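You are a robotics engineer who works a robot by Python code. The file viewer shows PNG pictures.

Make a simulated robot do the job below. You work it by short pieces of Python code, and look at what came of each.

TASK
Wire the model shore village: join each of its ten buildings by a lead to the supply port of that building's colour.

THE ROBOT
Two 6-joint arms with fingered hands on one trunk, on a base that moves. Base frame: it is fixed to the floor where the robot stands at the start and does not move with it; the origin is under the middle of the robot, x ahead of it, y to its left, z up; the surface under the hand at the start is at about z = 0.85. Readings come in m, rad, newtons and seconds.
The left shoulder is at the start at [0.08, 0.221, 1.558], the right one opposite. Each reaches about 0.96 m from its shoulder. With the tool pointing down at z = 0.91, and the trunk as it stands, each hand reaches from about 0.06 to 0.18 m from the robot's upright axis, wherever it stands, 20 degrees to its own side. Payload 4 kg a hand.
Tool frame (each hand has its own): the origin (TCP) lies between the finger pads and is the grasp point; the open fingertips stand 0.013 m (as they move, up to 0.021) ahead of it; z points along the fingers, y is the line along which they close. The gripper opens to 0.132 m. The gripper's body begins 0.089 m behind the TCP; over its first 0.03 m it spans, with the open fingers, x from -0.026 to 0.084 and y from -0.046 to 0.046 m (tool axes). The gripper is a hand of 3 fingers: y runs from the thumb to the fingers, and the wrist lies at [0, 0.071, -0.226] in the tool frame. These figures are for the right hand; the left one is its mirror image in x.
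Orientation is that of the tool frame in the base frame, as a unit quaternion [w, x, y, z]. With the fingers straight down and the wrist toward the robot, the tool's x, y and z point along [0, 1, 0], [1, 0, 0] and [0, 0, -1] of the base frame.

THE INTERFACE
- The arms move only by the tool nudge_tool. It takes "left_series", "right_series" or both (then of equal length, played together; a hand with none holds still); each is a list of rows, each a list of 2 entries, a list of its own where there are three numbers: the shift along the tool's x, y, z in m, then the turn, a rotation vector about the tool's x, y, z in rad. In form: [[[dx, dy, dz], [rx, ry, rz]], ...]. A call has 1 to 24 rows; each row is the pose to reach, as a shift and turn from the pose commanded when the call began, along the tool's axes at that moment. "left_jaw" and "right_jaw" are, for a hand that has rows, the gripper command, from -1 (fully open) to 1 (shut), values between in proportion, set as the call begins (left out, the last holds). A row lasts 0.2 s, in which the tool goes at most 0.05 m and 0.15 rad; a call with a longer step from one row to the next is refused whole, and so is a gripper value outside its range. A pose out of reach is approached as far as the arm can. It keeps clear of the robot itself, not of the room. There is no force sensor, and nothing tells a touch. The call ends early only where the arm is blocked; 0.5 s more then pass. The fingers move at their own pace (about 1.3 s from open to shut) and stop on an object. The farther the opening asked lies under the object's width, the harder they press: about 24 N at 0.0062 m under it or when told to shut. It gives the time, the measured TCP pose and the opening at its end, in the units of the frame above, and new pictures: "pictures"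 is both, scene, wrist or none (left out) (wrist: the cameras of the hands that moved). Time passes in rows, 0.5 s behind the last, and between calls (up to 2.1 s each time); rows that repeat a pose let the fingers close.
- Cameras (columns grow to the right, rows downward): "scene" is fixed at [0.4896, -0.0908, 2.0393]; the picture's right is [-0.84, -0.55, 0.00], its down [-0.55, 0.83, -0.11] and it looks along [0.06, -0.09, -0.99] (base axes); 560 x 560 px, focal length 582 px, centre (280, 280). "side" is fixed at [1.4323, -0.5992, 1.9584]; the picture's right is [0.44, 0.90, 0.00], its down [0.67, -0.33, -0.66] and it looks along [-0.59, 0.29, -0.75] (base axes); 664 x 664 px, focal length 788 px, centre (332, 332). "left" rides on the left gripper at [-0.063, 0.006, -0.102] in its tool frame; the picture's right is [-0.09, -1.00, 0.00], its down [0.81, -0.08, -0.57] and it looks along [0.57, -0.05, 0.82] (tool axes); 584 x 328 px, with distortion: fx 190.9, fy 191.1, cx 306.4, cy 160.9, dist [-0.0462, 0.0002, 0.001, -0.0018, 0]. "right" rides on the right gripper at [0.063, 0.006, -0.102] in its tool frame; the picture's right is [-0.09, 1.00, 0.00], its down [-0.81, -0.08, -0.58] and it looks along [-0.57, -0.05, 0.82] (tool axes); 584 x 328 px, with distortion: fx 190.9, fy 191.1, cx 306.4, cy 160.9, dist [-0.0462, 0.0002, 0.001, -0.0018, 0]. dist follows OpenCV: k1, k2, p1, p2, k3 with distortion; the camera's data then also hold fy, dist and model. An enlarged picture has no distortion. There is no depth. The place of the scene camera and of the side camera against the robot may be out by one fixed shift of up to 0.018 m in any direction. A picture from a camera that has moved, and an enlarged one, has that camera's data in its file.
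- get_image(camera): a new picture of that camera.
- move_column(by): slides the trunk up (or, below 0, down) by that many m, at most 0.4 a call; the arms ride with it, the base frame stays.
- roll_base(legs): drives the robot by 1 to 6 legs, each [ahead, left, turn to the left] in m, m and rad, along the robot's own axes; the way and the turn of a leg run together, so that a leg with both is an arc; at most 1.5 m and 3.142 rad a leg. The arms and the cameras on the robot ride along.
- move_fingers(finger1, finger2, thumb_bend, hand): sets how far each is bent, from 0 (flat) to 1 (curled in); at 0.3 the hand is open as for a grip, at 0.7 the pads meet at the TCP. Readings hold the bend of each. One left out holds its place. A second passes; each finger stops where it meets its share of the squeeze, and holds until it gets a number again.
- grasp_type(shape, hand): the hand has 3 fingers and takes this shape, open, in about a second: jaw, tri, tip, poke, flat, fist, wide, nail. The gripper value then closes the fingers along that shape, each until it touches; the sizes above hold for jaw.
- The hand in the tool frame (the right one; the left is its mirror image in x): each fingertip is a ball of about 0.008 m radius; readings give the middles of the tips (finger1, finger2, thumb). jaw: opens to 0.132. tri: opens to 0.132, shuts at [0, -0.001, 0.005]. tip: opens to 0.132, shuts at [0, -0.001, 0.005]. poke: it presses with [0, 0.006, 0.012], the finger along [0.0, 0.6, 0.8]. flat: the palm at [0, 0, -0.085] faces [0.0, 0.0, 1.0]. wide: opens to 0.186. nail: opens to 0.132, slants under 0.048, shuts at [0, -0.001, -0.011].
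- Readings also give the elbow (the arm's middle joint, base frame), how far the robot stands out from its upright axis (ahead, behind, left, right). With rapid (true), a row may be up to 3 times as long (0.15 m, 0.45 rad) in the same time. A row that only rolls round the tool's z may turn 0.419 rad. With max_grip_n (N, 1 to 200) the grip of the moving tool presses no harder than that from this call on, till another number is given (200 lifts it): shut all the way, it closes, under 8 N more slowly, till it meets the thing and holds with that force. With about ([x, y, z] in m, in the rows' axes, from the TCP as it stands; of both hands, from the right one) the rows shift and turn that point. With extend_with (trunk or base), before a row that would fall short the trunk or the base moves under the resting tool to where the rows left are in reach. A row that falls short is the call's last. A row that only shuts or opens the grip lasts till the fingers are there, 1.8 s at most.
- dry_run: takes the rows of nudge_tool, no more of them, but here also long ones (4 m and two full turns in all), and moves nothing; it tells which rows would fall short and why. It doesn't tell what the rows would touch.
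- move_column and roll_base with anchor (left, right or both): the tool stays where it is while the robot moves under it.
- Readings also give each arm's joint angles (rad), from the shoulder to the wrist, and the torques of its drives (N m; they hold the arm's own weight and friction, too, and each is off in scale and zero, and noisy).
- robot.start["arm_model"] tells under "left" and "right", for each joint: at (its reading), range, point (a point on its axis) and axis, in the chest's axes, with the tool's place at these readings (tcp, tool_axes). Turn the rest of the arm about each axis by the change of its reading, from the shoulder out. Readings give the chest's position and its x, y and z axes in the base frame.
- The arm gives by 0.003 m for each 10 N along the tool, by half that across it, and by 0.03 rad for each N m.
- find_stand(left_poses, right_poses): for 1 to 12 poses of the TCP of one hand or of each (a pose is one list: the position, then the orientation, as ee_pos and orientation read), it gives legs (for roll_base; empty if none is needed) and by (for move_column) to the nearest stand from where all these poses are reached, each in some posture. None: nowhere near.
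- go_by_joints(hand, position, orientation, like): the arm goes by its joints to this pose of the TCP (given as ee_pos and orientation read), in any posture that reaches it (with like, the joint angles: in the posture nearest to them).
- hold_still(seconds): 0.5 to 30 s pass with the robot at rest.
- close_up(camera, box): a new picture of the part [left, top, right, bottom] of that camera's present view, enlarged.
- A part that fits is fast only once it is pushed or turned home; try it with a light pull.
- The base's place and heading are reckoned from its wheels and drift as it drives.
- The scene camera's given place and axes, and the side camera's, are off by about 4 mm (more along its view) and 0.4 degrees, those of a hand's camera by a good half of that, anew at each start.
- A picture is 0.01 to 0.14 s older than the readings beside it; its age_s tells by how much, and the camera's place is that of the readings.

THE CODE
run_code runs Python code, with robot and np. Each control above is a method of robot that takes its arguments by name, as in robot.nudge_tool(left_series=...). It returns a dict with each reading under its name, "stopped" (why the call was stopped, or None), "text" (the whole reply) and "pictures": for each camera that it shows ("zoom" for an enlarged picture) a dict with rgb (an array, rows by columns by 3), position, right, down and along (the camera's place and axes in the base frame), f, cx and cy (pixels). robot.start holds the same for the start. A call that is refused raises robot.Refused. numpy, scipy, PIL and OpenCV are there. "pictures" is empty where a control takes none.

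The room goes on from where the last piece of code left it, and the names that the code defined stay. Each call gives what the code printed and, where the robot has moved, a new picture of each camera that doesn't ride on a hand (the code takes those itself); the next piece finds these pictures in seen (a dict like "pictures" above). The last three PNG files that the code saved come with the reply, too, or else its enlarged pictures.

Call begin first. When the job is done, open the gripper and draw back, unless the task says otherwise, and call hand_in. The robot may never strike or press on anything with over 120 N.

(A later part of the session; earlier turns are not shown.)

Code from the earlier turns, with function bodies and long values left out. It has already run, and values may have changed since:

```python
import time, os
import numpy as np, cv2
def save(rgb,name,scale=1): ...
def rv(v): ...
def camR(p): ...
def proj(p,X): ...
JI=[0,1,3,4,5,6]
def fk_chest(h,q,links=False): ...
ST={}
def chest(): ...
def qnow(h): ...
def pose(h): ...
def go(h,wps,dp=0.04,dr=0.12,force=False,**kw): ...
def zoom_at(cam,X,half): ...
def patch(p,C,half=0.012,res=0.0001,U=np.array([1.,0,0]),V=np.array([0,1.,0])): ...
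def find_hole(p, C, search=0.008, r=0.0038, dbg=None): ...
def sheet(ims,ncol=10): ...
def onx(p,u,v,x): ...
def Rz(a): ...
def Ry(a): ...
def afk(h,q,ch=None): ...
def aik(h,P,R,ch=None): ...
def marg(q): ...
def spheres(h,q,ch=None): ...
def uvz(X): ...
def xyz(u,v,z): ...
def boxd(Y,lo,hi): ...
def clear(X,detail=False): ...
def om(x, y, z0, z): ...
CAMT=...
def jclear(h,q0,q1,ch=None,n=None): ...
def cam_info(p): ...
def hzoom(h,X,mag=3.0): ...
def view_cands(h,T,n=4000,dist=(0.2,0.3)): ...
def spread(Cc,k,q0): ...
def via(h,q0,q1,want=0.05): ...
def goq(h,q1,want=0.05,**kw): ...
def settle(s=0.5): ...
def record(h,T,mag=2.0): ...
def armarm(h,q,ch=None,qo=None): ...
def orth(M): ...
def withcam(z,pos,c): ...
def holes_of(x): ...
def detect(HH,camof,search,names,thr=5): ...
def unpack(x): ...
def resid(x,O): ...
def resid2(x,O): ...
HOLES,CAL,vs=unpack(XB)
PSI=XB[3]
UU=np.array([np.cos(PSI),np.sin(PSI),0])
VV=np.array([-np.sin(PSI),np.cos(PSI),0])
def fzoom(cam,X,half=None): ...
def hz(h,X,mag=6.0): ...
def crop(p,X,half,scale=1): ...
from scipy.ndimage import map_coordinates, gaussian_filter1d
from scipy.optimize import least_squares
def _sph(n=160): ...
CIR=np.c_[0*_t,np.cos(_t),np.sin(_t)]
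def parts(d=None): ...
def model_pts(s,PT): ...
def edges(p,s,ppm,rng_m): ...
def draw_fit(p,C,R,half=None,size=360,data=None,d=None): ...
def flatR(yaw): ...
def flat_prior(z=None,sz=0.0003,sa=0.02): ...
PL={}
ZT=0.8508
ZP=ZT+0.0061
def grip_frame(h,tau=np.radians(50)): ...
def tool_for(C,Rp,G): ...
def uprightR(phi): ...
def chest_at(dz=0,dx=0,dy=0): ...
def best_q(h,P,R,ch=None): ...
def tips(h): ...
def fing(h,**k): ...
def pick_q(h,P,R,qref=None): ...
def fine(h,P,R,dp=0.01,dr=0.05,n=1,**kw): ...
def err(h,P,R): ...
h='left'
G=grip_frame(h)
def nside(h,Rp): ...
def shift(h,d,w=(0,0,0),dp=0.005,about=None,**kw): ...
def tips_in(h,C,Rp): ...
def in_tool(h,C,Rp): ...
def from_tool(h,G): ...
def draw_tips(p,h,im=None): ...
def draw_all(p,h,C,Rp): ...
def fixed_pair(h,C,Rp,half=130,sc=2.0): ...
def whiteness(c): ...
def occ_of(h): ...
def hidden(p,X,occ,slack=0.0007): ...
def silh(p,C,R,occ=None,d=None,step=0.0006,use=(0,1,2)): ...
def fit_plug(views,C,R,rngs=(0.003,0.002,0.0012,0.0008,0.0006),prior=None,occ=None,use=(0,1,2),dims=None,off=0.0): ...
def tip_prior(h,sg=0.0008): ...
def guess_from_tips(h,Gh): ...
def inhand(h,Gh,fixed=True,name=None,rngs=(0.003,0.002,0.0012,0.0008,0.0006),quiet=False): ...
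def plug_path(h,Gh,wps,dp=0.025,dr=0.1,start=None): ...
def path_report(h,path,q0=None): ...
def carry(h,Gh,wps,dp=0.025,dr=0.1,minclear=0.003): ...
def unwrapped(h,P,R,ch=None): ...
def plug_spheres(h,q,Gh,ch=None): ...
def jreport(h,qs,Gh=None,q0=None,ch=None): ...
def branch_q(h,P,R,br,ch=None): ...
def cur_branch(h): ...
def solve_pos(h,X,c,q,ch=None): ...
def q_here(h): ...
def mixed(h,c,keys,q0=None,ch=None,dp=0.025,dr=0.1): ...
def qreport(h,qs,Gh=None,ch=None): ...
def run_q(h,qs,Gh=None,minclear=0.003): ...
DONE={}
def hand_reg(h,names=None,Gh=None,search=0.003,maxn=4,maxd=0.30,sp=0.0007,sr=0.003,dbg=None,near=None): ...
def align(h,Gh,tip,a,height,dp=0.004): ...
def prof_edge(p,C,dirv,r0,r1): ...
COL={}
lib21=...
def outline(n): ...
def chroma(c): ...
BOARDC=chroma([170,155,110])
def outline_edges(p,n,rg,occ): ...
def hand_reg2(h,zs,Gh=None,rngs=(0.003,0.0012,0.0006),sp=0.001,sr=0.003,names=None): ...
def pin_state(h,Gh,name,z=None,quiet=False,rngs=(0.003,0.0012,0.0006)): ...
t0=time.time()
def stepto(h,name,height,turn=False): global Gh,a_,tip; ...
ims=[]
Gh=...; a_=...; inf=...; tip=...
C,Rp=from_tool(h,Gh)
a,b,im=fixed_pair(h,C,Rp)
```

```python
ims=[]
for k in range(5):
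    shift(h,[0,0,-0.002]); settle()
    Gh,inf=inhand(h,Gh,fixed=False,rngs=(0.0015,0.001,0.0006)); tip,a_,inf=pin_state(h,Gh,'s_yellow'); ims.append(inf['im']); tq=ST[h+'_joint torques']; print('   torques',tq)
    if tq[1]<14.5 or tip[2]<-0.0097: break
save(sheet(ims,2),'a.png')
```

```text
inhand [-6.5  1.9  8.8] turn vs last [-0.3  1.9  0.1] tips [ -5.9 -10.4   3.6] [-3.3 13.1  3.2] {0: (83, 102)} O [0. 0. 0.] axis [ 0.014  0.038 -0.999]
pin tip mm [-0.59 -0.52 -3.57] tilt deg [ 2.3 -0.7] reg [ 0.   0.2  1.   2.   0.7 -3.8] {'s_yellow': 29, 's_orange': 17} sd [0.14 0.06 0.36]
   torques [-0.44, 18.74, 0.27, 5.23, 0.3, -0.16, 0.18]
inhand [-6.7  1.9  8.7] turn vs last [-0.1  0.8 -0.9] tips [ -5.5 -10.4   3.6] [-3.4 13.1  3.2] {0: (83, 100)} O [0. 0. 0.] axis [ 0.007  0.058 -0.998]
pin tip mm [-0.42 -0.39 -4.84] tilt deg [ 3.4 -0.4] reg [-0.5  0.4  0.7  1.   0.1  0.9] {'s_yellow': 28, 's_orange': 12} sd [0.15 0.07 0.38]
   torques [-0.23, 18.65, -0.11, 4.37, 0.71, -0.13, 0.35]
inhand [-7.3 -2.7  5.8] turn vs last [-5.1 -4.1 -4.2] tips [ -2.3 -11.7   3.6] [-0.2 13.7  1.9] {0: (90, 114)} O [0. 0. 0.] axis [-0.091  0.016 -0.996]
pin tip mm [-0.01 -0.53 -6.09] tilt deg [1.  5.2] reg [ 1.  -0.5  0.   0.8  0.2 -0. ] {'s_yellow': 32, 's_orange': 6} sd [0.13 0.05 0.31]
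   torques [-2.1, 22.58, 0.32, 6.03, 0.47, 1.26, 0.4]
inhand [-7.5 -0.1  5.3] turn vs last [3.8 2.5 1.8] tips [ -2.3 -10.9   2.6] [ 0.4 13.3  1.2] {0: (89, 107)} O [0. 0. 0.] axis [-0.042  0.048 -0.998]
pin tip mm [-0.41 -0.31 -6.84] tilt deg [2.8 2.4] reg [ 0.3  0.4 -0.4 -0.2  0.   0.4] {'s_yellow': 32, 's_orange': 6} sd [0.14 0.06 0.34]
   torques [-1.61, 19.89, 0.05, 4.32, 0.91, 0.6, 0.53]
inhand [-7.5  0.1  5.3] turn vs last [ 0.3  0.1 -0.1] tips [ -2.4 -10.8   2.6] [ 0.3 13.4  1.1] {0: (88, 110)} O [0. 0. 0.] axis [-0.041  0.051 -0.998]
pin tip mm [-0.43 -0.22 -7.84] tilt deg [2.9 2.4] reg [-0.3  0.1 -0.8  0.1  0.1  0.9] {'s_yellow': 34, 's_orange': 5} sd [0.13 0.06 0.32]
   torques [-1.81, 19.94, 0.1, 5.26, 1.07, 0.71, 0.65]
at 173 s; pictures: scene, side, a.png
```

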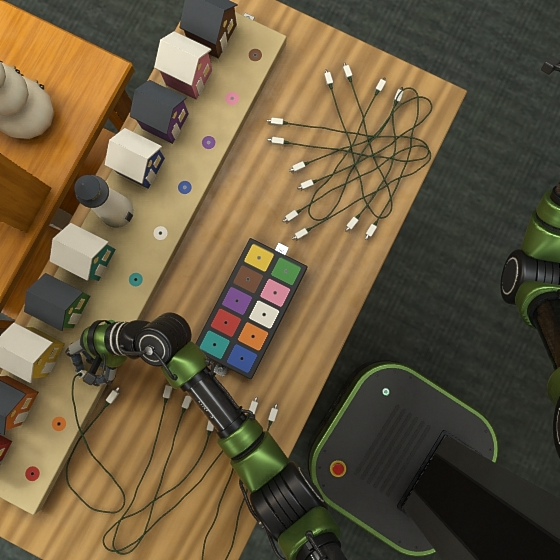

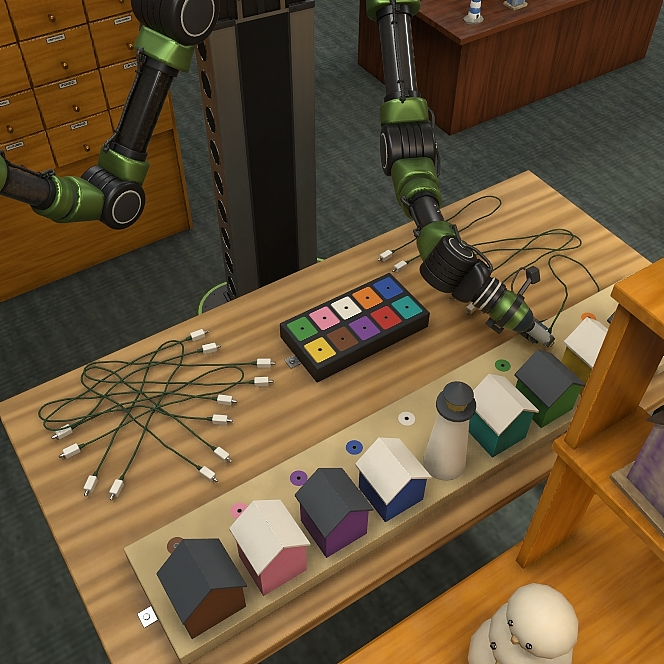

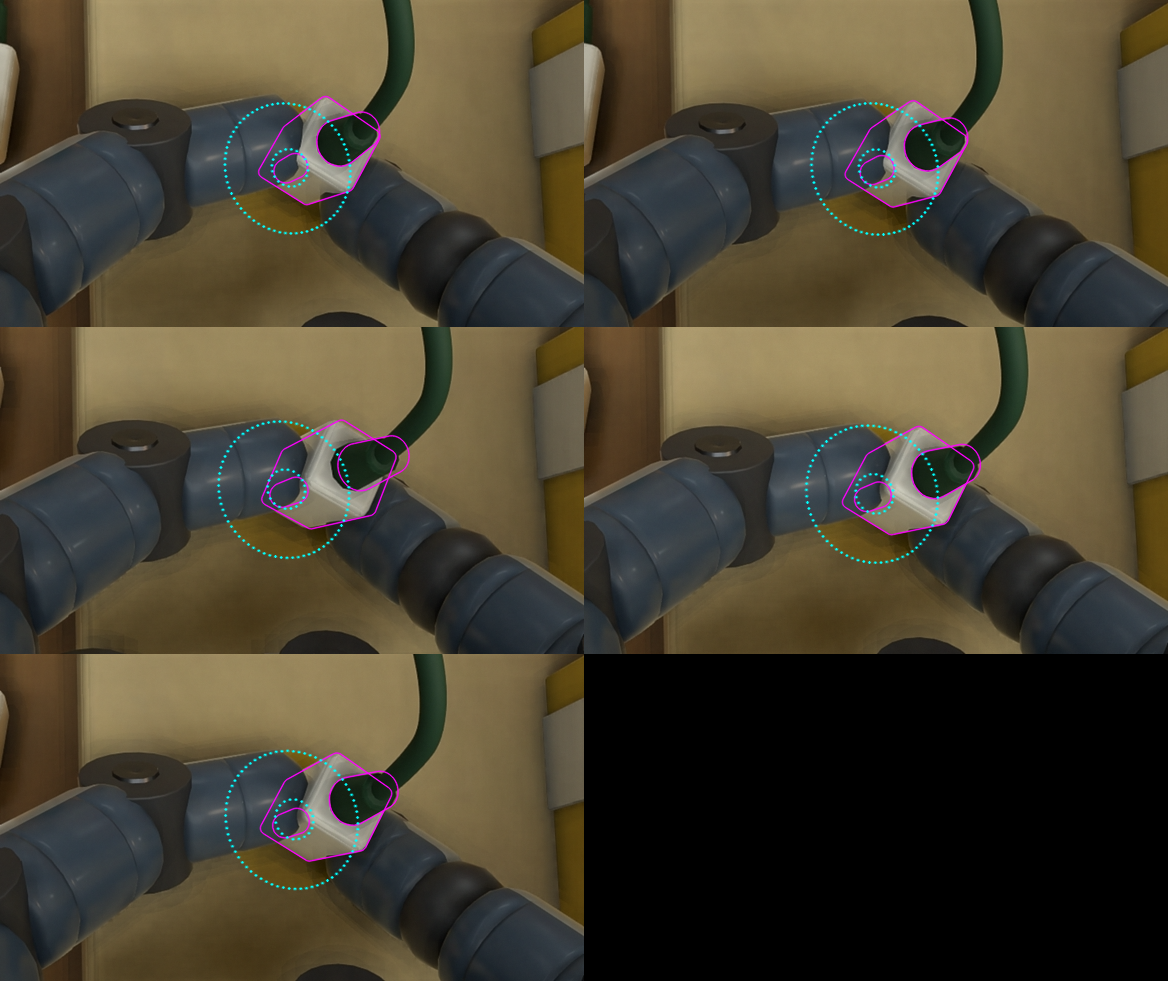

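```python
ims=[]
print(tips(h),ST['left_bend'])
for k in range(3):
    shift(h,np.r_[a_[:2]*0.025,-0.0015 if k else 0]); settle()
    Gh,inf=inhand(h,Gh,fixed=False,rngs=(0.002,0.0015,0.001,0.0006)); tip,a_,inf=pin_state(h,Gh,'s_yellow'); ims.append(inf['im']); tq=ST[h+'_joint torques']; print('   torques',tq,tips(h)[[0,2]].ravel())
    if tq[1]<14.5: break
save(sheet(ims,2),'a.png')
C,Rp=from_tool(h,Gh); a,b,im=fixed_pair(h,C,Rp); save(im,'b.png')
```

```text
[[-0.0127  0.0096  0.0019]
 [ 0.012  -0.0217 -0.0441]
 [ 0.0001 -0.011   0.0046]] [0.7, 1.0, 0.69]
inhand [-7.5  0.   5.3] turn vs last [ 0.3 -0.7  0.3] tips [ -2.5 -10.8   2.7] [ 0.4 13.4  1. ] {0: (92, 110)} O [0. 0. 0.] axis [-0.041  0.036 -0.999]
pin tip mm [-0.37 -0.15 -8.69] tilt deg [2.1 2.3] reg [0.1 2.1 0.2 0.6 0.1 0.8] {'s_yellow': 38, 's_orange': 7} sd [0.12 0.06 0.31]
   torques [-0.92, 18.92, 0.13, 5.28, 0.48, 0.01, 0.29] [-0.0127  0.0096  0.0019  0.0001 -0.011   0.0046]
inhand [-7.5 -0.1  5.4] turn vs last [-0.1  0.4  1. ] tips [ -2.7 -10.9   2.8] [ 0.5 13.2  1.1] {0: (89, 110)} O [0. 0. 0.] axis [-0.023  0.033 -0.999]
pin tip mm [-0.44 -0.14 -9.03] tilt deg [1.9 1.3] reg [-0.3 -0.2 -1.3 -0.3  0.2  0. ] {'s_yellow': 37} sd [0.14 0.07 0.36]
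   torques [-0.38, 17.57, 0.04, 5.28, 0.47, -0.5, 0.23] [-0.0127  0.0096  0.0019  0.0001 -0.011   0.0046]
inhand [-7.6 -0.2  5. ] turn vs last [ 0.1 -0.5  1.4] tips [ -2.5 -10.9   2.7] [ 1.3 13.1  1. ] {0: (92, 112)} O [0. 0. 0.] axis [-0.002  0.015 -1.   ]
pin tip mm [-0.51 -0.33 -8.86] tilt deg [0.9 0.1] reg [-0.   1.5 -0.5  0.2  0.1  0.7] {'s_yellow': 35, 's_orange': 6} sd [0.14 0.06 0.34]
   torques [-0.45, 15.4, 0.44, 3.72, 0.78, -1.12, 0.26] [-0.0127  0.0096  0.0019  0.0001 -0.011   0.0046]
at 176 s; pictures: scene, side, a.png, b.png
```

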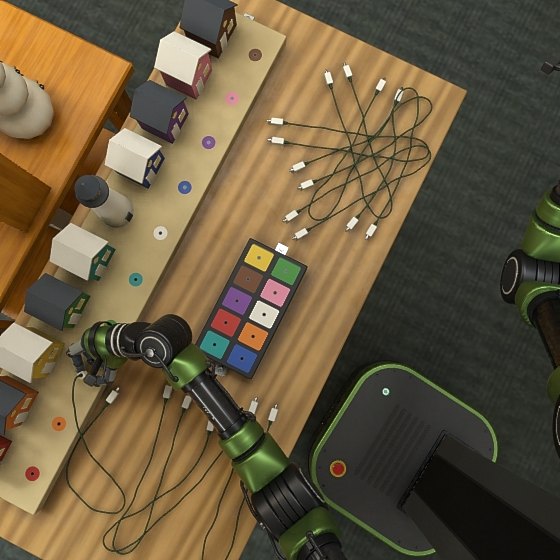

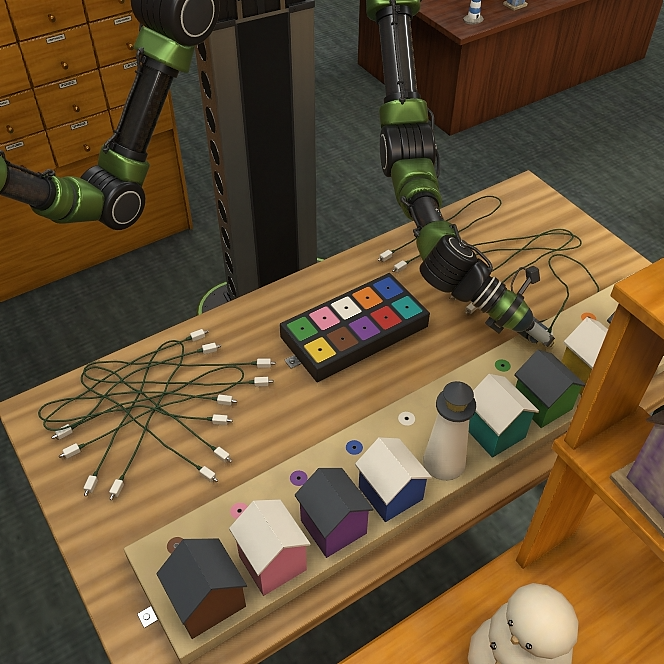

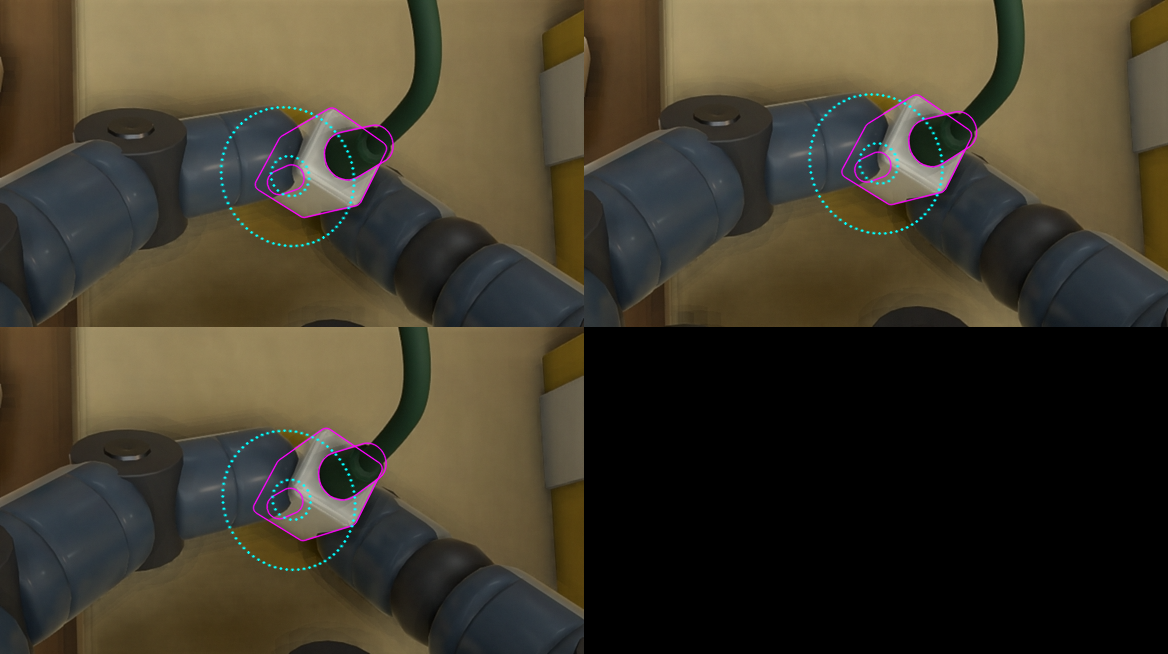

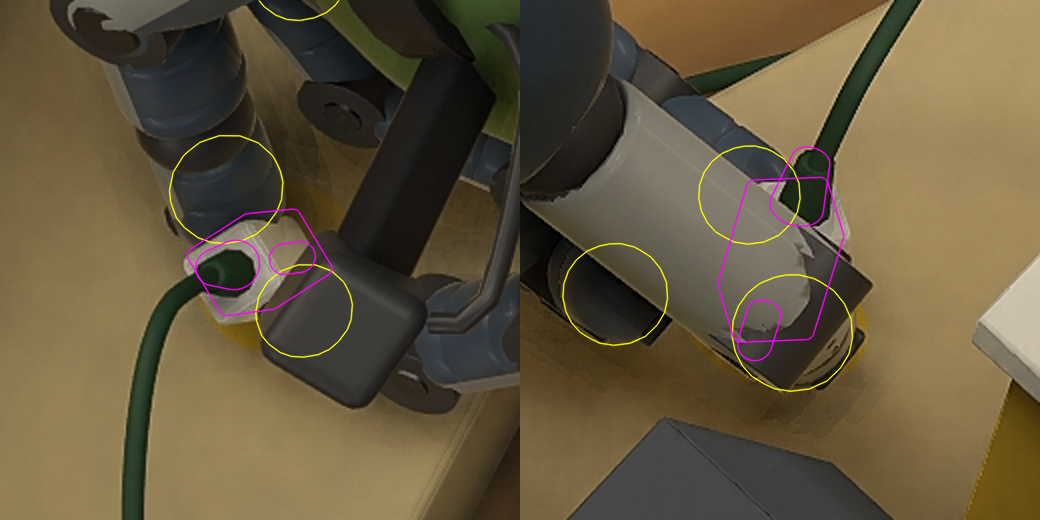

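```python
for k in range(3):
    shift(h,[0,0,0.002]); settle(); print(ST[h+'_joint torques'])
    if ST[h+'_joint torques'][1]>22.5: break
Gh,inf=inhand(h,Gh,fixed=False,rngs=(0.002,0.0015,0.001,0.0006)); tip,a_,inf=pin_state(h,Gh,'s_yellow')
Cs,Rs=from_tool(h,Gh)
print(fing(h,finger1=0.62,thumb_bend=0.64))
P,R=pose(h); d=-R[:,2]*0.05-UU*0.01
r=shift(h,d,dp=0.01); r=shift(h,-UU*0.06+[0,0,0.03],dp=0.02); settle()
Cs=HOLES['s_yellow']+[0,0,0.012]
z=hz(h,Cs,6); a=crop(fzoom('scene',Cs),Cs,110); b=crop(fzoom('side',Cs),Cs,110)
C3,R3,inf=fit_plug([b,a],Cs,Rs,use=(0,2)); print((C3-HOLES['s_yellow'])*1000,R3[:,0],inf['per'])
save(np.hstack([draw_fit(b,C3,R3,size=660),cv2.resize(b['rgb'],(660,660),interpolation=cv2.INTER_CUBIC)]),'a.png'); save(z['rgb'],'b.png',2)
```

```text
[-0.37, 22.73, 0.0, 7.41, -0.19, 0.98, 0.04]
inhand [-7.  -4.4  5. ] turn vs last [-1.7 -2.4 -2.3] tips [ -2.9 -10.9   2.7] [ 1.  13.3  0.6] {0: (97, 115)} O [0. 0. 0.] axis [-0.06  -0.011 -0.998]
pin tip mm [-0.68 -0.43 -8.67] tilt deg [-0.6  3.5] reg [-0.6  0.  -0.8  0.2  0.2 -0.3] {'s_yellow': 35, 's_orange': 3} sd [0.15 0.05 0.36]
[[-0.0123  0.0184  0.0057]
 [ 0.012  -0.0217 -0.0441]
 [ 0.0002 -0.0204  0.0038]]
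[ 0.3913 -0.1468 12.5671] [-0.0307 -0.0031 -0.9995] {0: (130, 158), 1: (132, 146)}
at 182 s; pictures: scene, side, a.png, b.png
```

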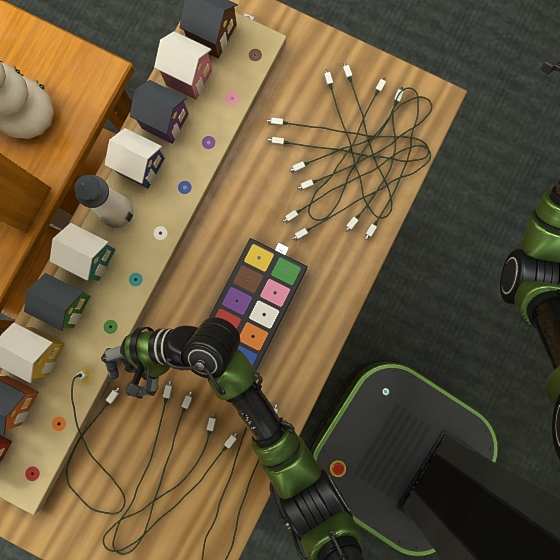

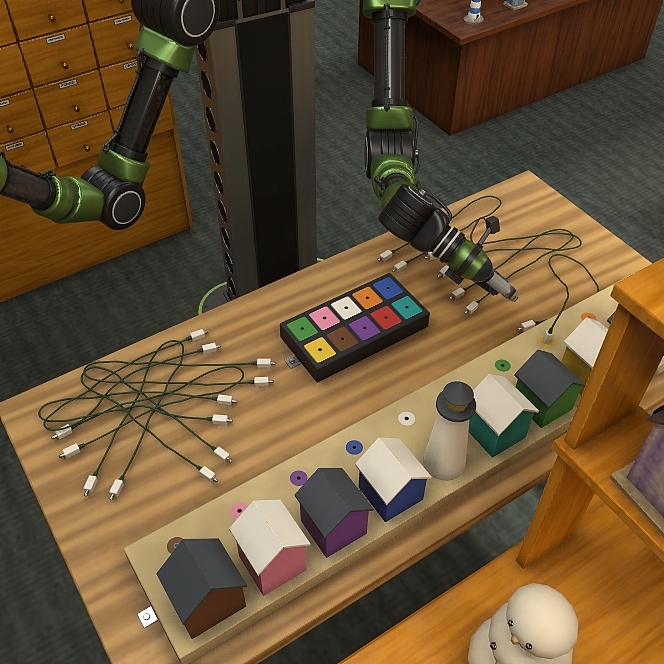

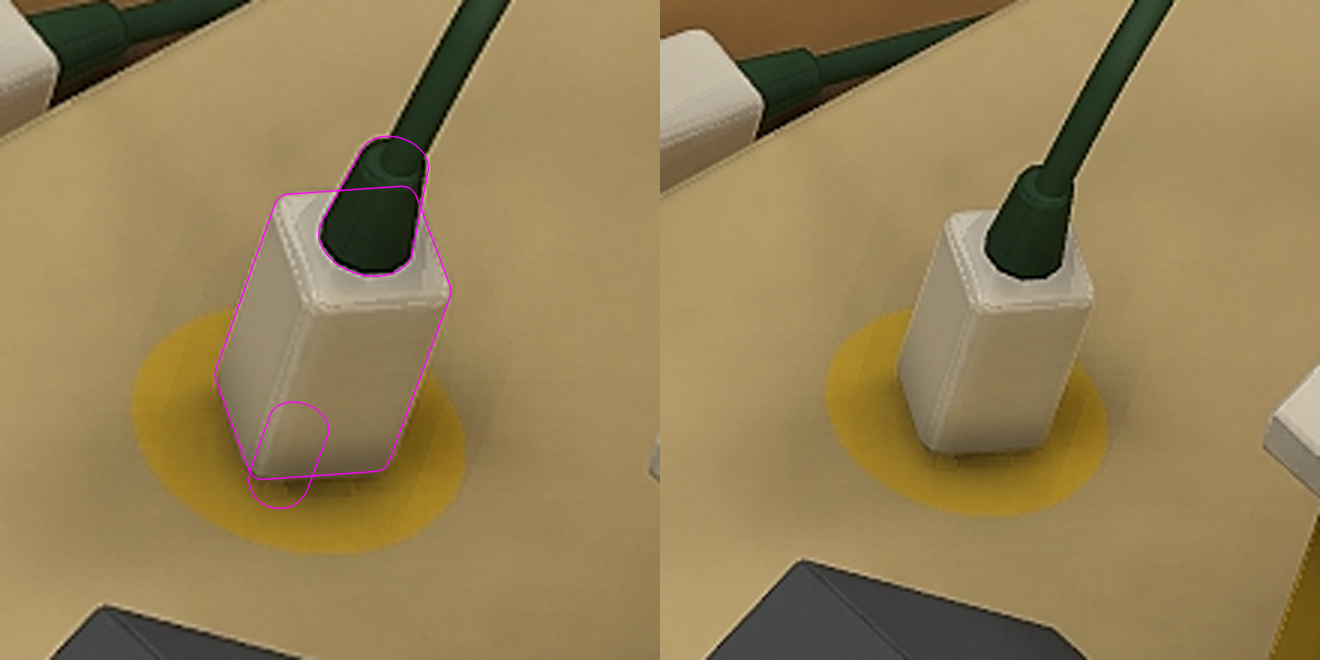

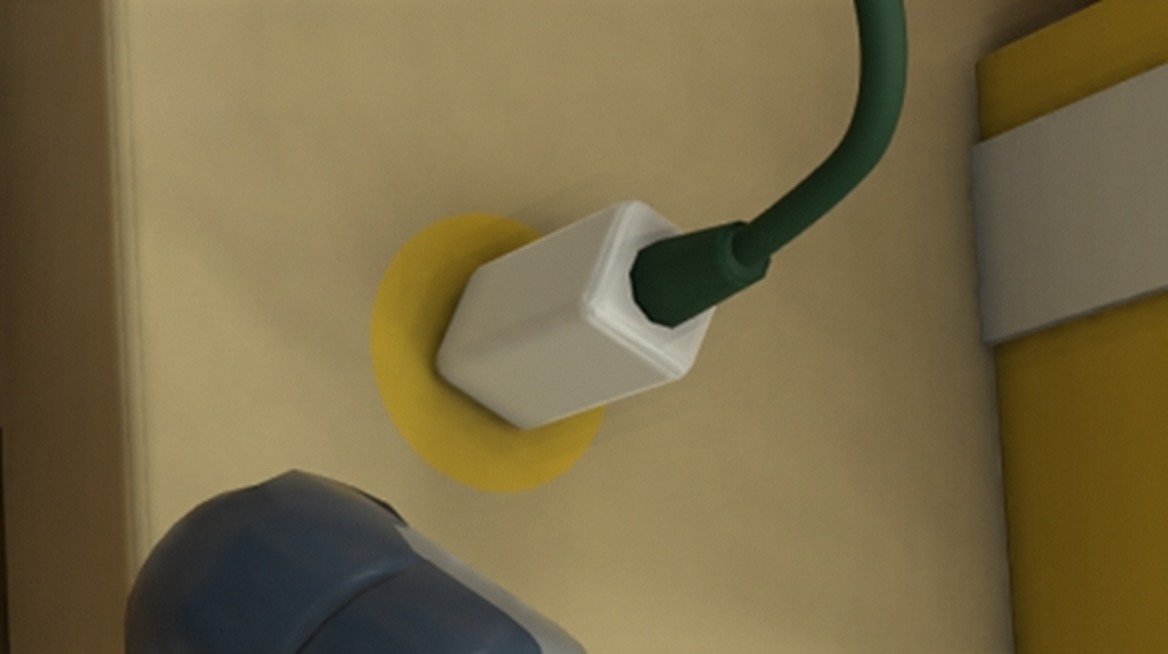

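```python
ref_b=b; ref=(C3.copy(),R3.copy())
def force(h,tq0):
    """estimated force on the hand from the change of the drive torques"""
    q=qnow(h); c,Cx=chest(); p,r,pts,axs=fk_chest(h,q,True); J=np.cross(axs,p-pts)
    d=np.array(ST[h+'_joint torques'])[JI]-np.array(tq0)[JI]; w=np.array([2,2,3,6,6,6.])
    return -np.linalg.lstsq(J*w[:,None],d*w,rcond=None)[0]
Gs=(np.array([-0.0058,0.0,0.0042]),G[1])
Ru=uprightR(np.radians(241)+PSI)
Pt,Rt=tool_for(HOLES['s_yellow']+[0,0,0.024+0.0075],Ru,Gs)
go(h,[(Pt-Rt[:,2]*0.04-UU*0.005,Rt)],0.02); go(h,[(Pt,Rt)],0.01); settle()
def tip_mid(h,P,R):
    t=tips(h); return P+R@(t[2]+(t[0]-t[2])*0.53)
P,R,inf=hand_reg2(h,[hz(h,HOLES['s_yellow'],3.5),hz(h,HOLES['s_yellow'],1.4)]); print(inf['cnt'],inf['x']*1000)
e=P+R@Gs[0]-(HOLES['s_yellow']+[0,0,0.0315]); print(e*1000); shift(h,-e); settle()
print(fing(h,finger1=0.76,thumb_bend=0.76),ST['left_bend']); settle(); tq0=ST[h+'_joint torques']; print(tips(h),tq0)
ims=[hz(h,HOLES['s_yellow'],3.5)['rgb']]
for k in range(7):
    shift(h,[0,0,-0.002]); settle(); F=force(h,tq0); print(k,np.round(F,1),pose(h)[0],tips(h)[[0,2]].ravel())
    if k in(2,4): ims.append(hz(h,HOLES['s_yellow'],3.5)['rgb'])
    if F[2]>20: break
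ims.append(hz(h,HOLES['s_yellow'],3.5)['rgb']); save(sheet(ims,2),'a.png')
```

```text
{'s_yellow': 77, 's_orange': 24, 's_green': 17} [ 0.7205  0.2186 -1.3947 -0.9639  0.0343 -1.7671]
[-1.6532  1.17   -0.8965]
[[-0.012   0.0114  0.0032]
 [ 0.0112 -0.0208 -0.0422]
 [ 0.0003  0.0012 -0.0015]] [0.69, 1.0, 0.79]
[[-0.012   0.0114  0.0032]
 [ 0.0112 -0.0208 -0.0422]
 [ 0.0005  0.0022 -0.0019]] [-0.97, 19.49, 0.24, 5.96, -0.17, -1.09, -0.09]
0 [-2.  -0.3  4.6] [0.784  0.1678 0.9185] [-0.012   0.0114  0.0032 -0.0002  0.0032 -0.0025]
1 [-0.9  0.8  6. ] [0.7838 0.1675 0.9184] [-0.012   0.0114  0.0032 -0.0001  0.0024 -0.0033]
2 [ 0.7  0.4 10. ] [0.7854 0.1666 0.9174] [-0.012   0.0114  0.0032  0.0003  0.0029 -0.0038]
3 [-9.5 -5.1 13.9] [0.7821 0.1651 0.9178] [-0.0122  0.0031 -0.0018 -0.0006 -0.0033  0.0033]
4 [-8.5 -5.2 16. ] [0.7822 0.165  0.9178] [-0.0122  0.0031 -0.0018 -0.0006 -0.0033  0.0033]
5 [-8.8 -4.7 19.8] [0.7823 0.1647 0.9176] [-0.0117  0.0018 -0.0007  0.0002 -0.0045  0.0026]
6 [-9.1 -4.6 23. ] [0.7827 0.1645 0.9176] [-0.0117  0.0018 -0.0007  0.0002 -0.0045  0.0026]
at 195 s; pictures: scene, side, a.png
```

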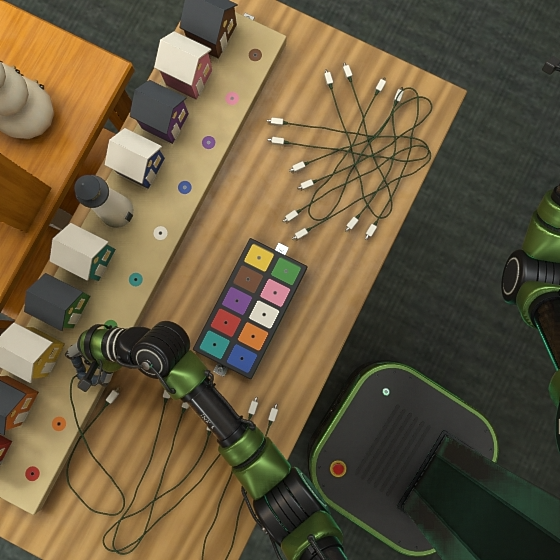

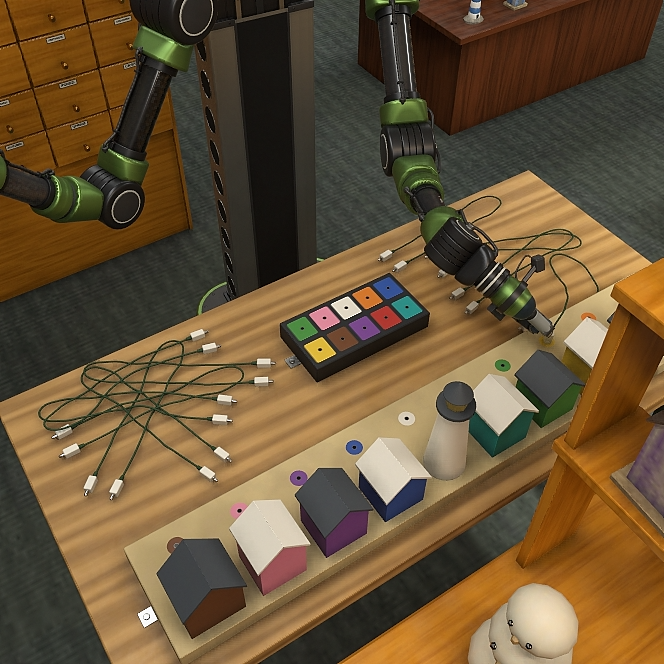

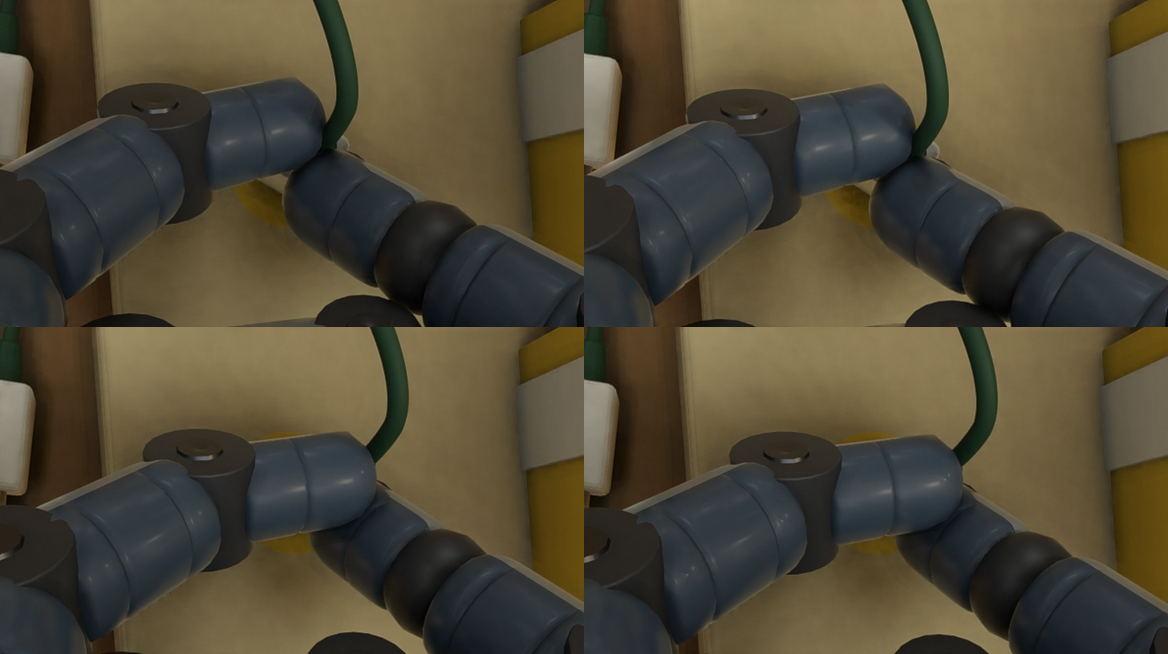

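```python
shift(h,[0,0,0.011],dp=0.004); settle(); print(np.round(force(h,tq0),1))
print(fing(h,finger1=0.62,thumb_bend=0.64)); shift(h,[0,0,0.004]); 
P,R=pose(h); r=shift(h,-R[:,2]*0.05-UU*0.01,dp=0.01); r=shift(h,-UU*0.06+[0,0,0.01],dp=0.02); settle()
a=crop(fzoom('scene',Cs),Cs,110); b=crop(fzoom('side',Cs),Cs,110)
C3,R3,inf=fit_plug([b,a],*ref,use=(0,2)); print((C3-HOLES['s_yellow'])*1000,R3[:,0],inf['per'],tips(h))
save(np.hstack([cv2.resize(x['rgb'],(660,660),interpolation=cv2.INTER_CUBIC) for x in(ref_b,b)]),'a.png')
```

```text
[-6.1 -3.3  5.5]
[[-0.0125  0.0215  0.0045]
 [ 0.0114 -0.0214 -0.0445]
 [ 0.0002 -0.018   0.004 ]]
Traceback (most recent call last):
  File "code43", line 4, in <module>
    P,R=pose(h); r=shift(h,-R[:,2]*0.05-UU*0.01,dp=0.01); r=shift(h,-UU*0.06+[0,0,0.01],dp=0.02); settle()
                                                            ~~~~~^^^^^^^^^^^^^^^^^^^^^^^^^^^^^^^
RuntimeError: shift bad True -0.01632891847793294 0.06813045528723705
at 200 s; pictures: scene, side
```

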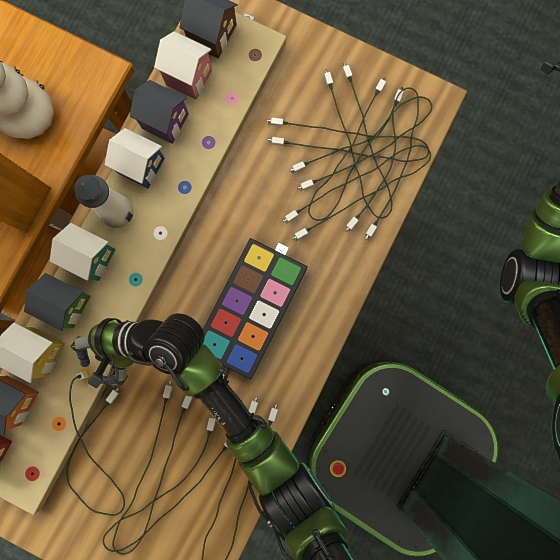

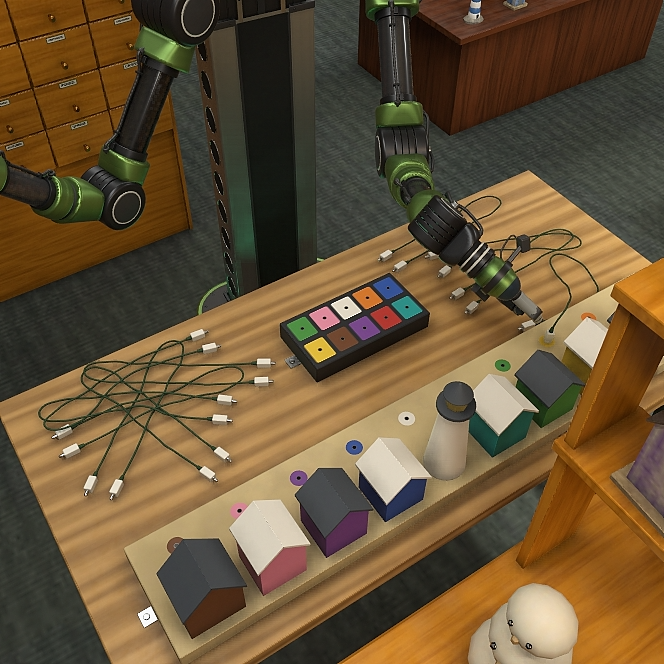

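```python
lib22=r'''
def slide(h,d,w=None,c=None,Gh=None,minclear=0.003):
    """move the TCP (or point c) by d with the wrist joints held, or going to w"""
    c=np.zeros(3) if c is None else c; P,R=pose(h); qs,ok=mixed(h,c,[(P+R@c+np.asarray(d),w)])
    if not ok: raise RuntimeError('slide unreachable')
    return run_q(h,qs,Gh,minclear)
'''
open('/workdir/lib22.py','w').write(lib22); exec(lib22)
slide(h,-UU*0.08+[0,0,0.04]); settle()
a=crop(fzoom('scene',Cs),Cs,110); b=crop(fzoom('side',Cs),Cs,110)
C3,R3,inf=fit_plug([b,a],*ref,use=(0,2)); print((C3-HOLES['s_yellow'])*1000,R3[:,0],inf['per'],tips(h))
save(np.hstack([cv2.resize(x['rgb'],(660,660),interpolation=cv2.INTER_CUBIC) for x in(ref_b,b)]),'a.png')
```

```text
[ 0.2416  1.1607 12.8378] [-0.0198 -0.0732 -0.9971] {0: (140, 163), 1: (119, 148)} [[-0.0125  0.0215  0.0045]
 [ 0.0114 -0.0214 -0.0445]
 [-0.0004 -0.019   0.0042]]
at 202 s; pictures: scene, side, a.png
```

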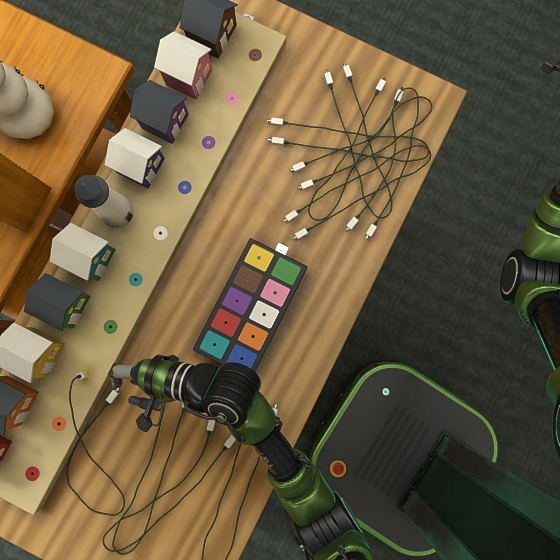

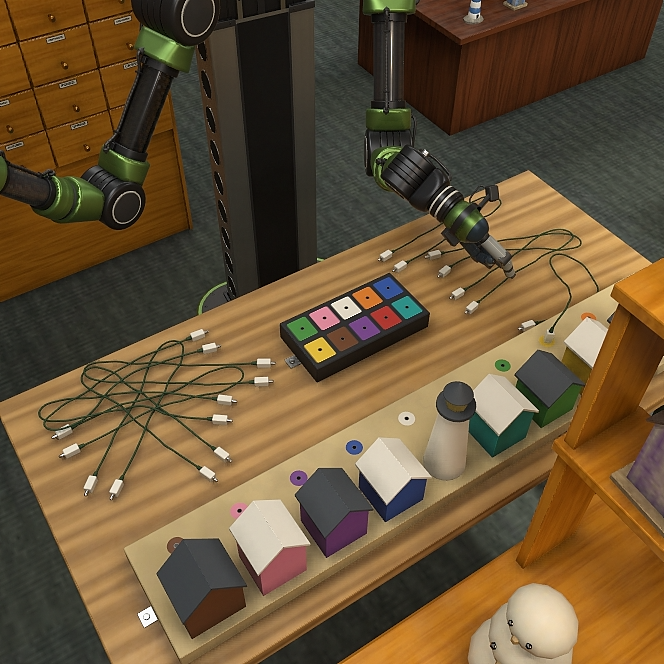

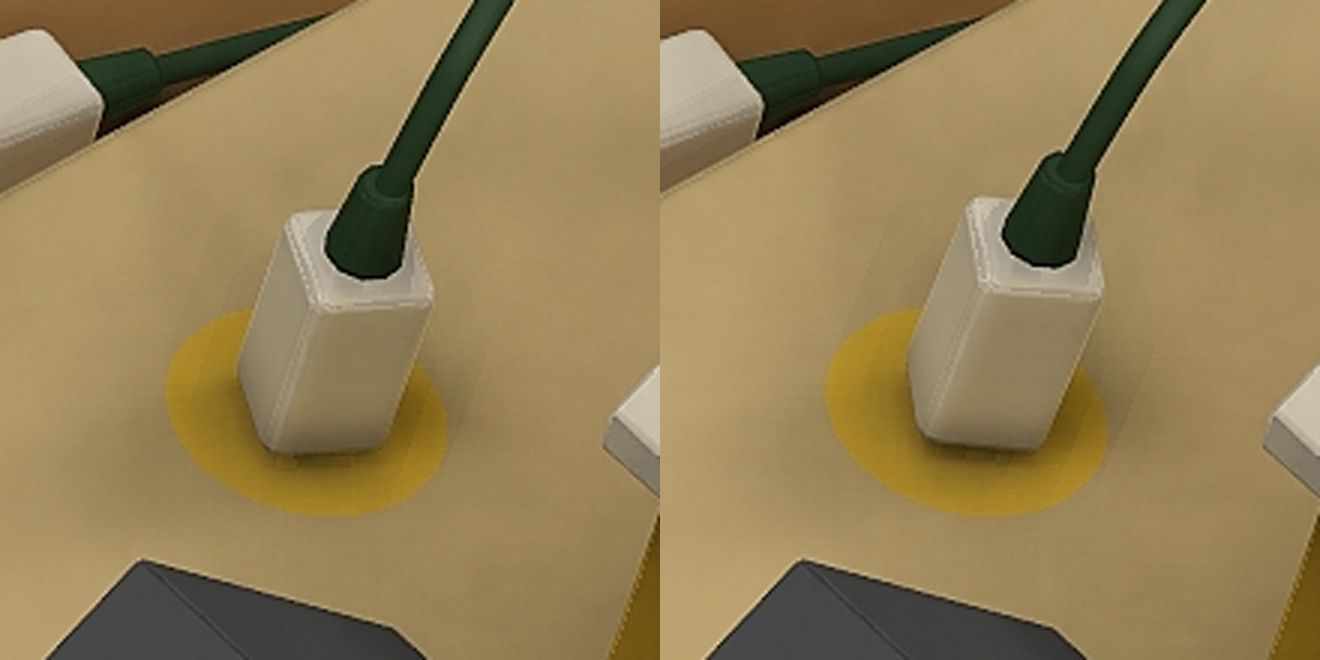

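```python
DONE['s_yellow']='G2'
lib23=r'''
def downR(yaz,lean=0.0):
    """tool z down, tool y toward azimuth yaz"""
    y=np.array([np.cos(yaz),np.sin(yaz),0]); z=np.array([0,0,-1.]); return np.stack([np.cross(y,z),y,z],1)@rv([lean,0,0])
def goto(h,P,R,br=None,c=None,up=0.0,minclear=0.01,Gh=None):
    """mixed path to a tool pose; 'up' lifts the way between"""
    br=br or cur_branch(h); c=np.zeros(3) if c is None else c; q=branch_q(h,P,R,br)
    if q is None or marg(q)<0.04: raise RuntimeError(f'goal bad {q}')
    P0,R0=pose(h); X0=P0+R0@c; X1=P+R@c; top=max(X0[2],X1[2],up); keys=[]
    if top>X0[2]+0.003: keys.append((np.r_[X0[:2],top],None))
    keys.append((np.r_[X1[:2],top],q[3:]))
    if top>X1[2]+0.003: keys.append((X1,q[3:]))
    qs,ok=mixed(h,c,keys)
    if not ok: raise RuntimeError('way unreachable')
    return run_q(h,qs,Gh,minclear)
'''
open('/workdir/lib23.py','w').write(lib23); exec(lib23)
print(fing(h,thumb_bend=0.3)); fing(h,finger1=1.0); print(fing(h,finger1=1.0))
C,Rp=PL['G1']; th=tips(h)[2]
for az in(180,200,215,230):
    R=downR(np.radians(az)+PSI); X=C+UU*0.011+[0,0,0.05]; P=X-R@th; print(az,aik(h,P,R))
```

```text
[[-0.0125  0.0215  0.0045]
 [ 0.0114 -0.0214 -0.0445]
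 [ 0.     -0.0755  0.0053]]
[[-0.0115 -0.022  -0.0423]
 [ 0.0114 -0.0214 -0.0445]
 [ 0.0001 -0.0767  0.0042]]
180 [array([-0.0893,  0.4718,  1.7038, -0.1287, -1.4825, -2.9745]), array([-0.0893,  0.4718,  1.7038,  3.0129,  1.4825,  0.1671])]
200 [array([-0.1796,  0.5216,  1.6197, -0.3951, -1.5457, -2.6127]), array([-0.1796,  0.5216,  1.6197,  2.7465,  1.5457,  0.5289])]
215 [array([-0.2293,  0.5895,  1.5018, -0.5535, -1.624 , -2.3533]), array([-0.2293,  0.5895,  1.5018,  2.5881,  1.624 ,  0.7883])]
230 [array([-0.2599,  0.68  ,  1.3398, -0.6649, -1.7147, -2.0994]), array([-0.2599,  0.68  ,  1.3398,  2.4767,  1.7147,  1.0422])]
at 206 s; pictures: scene, side
```

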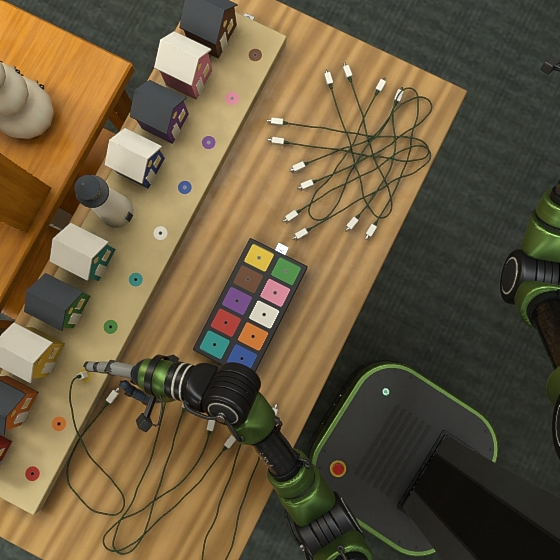

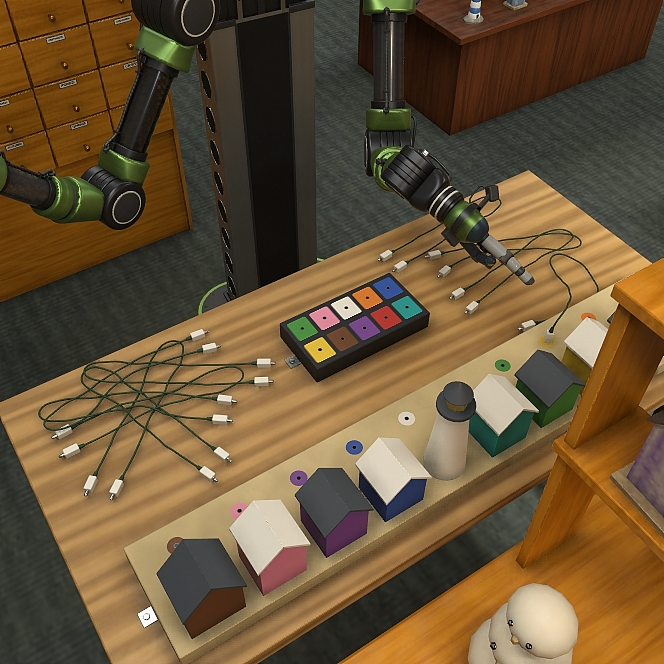

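```python
R=downR(np.radians(200)+PSI,0.0); X=np.r_[C[:2],ZT+0.06]+UU*0.009; P=X-R@th
goto(h,P,R,c=th); go(h,[(P-[0,0,0.035],R)],0.01); settle(); print(err(h,P-[0,0,0.035],R))
z=hz(h,C,3); C2,R2,inf=fit_plug([z],C,Rp,prior=flat_prior(ZP,0.001)); print(C2-C,inf['per'],tips_in(h,C2,R2)[2]*1000)
a,b,im=fixed_pair(h,C,Rp,150); save(im,'b.png'); save(draw_all(z,h,C2,R2),'a.png',2)
```

```text
(array([ 1.48,  2.3 , -0.4 ]), array([ 4.5, -0.4, -4.7]))
[ 0.0004 -0.0001  0.0008] {0: (157, 217)} [-3.0266  8.4842 17.2915]
at 212 s; pictures: scene, side, b.png, a.png
```

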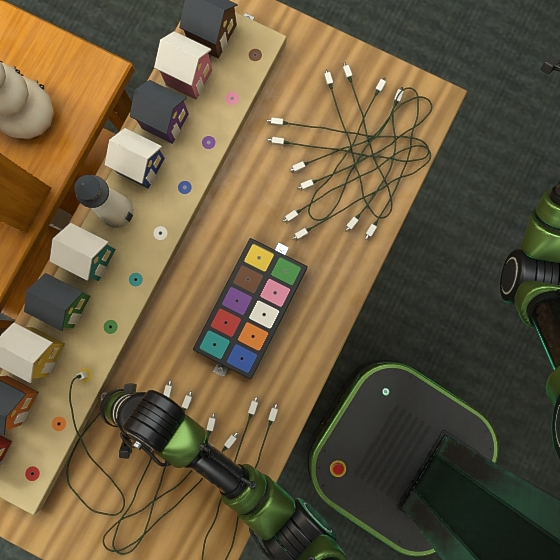

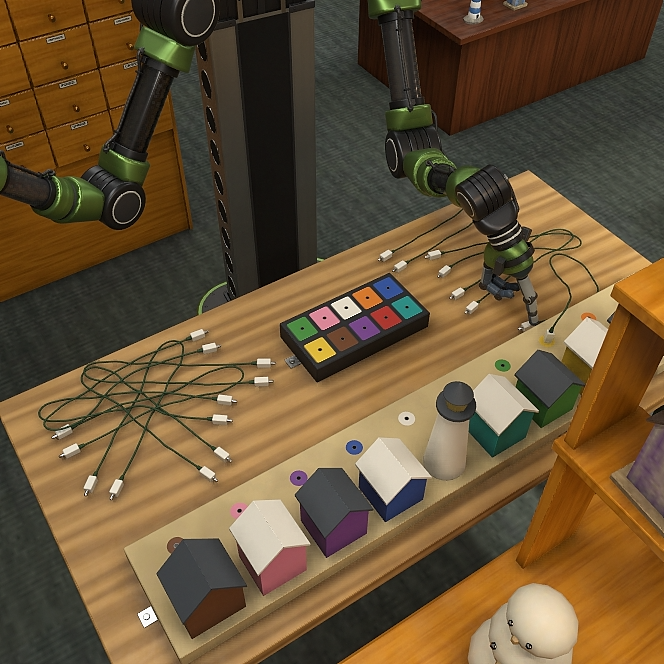

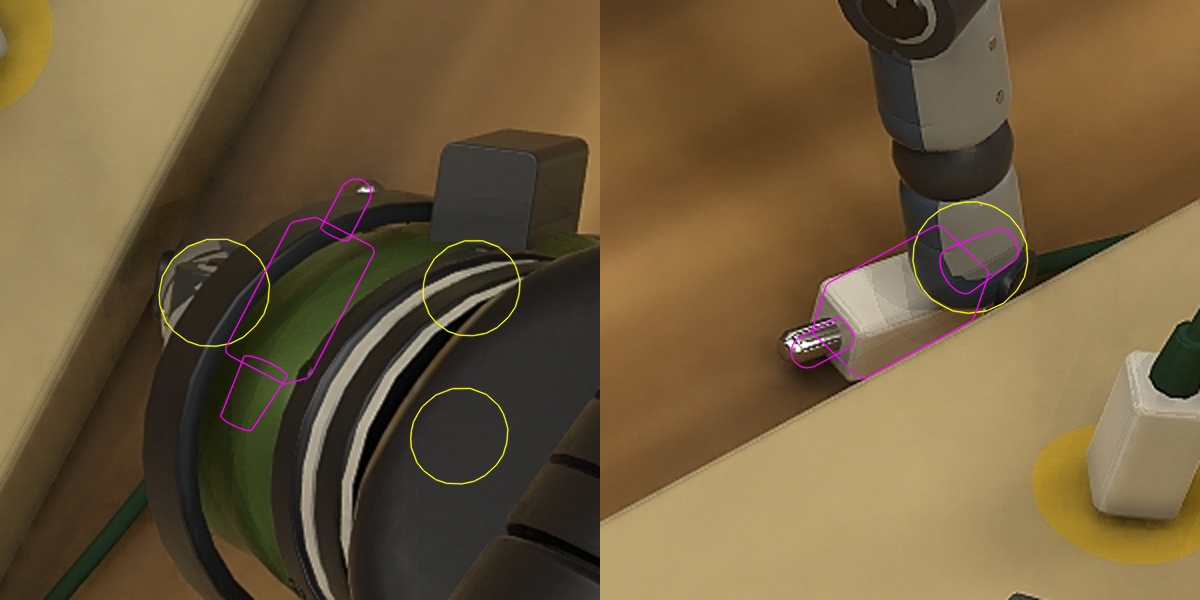

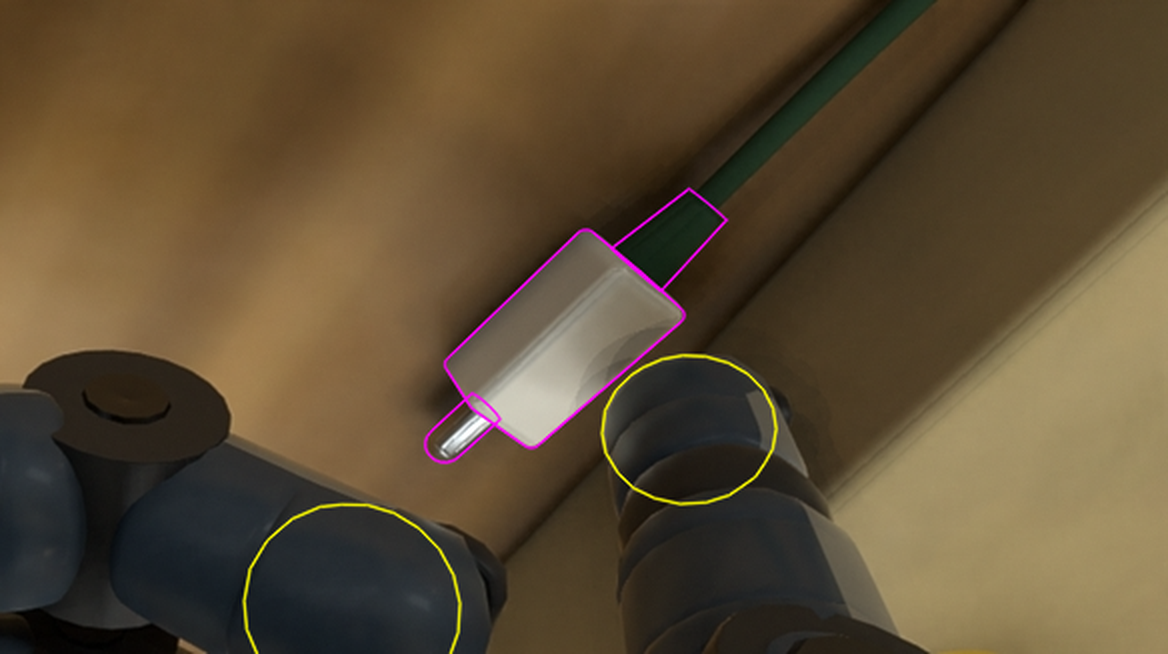

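```python
shift(h,UU*0.002+[0,0,-0.004],dp=0.002)
shift(h,-UU*0.006+[0,0,-0.004],dp=0.002)
shift(h,-UU*0.008+[0,0,-0.004],dp=0.003)
shift(h,-UU*0.030-VV*0.0,dp=0.005)
shift(h,UU*0.003+[0,0,0.05],dp=0.01); settle()
def green_mask(rgb):
    c=rgb.astype(float); return (c[...,1]>c[...,0]*1.12)&(c[...,1]>c[...,2]*1.1)&(c[...,1]<125)
z=hz(h,C-UU*0.045,2); save(z['rgb'],'a.png',2)
```

```text
at 219 s; pictures: scene, side, a.png
```

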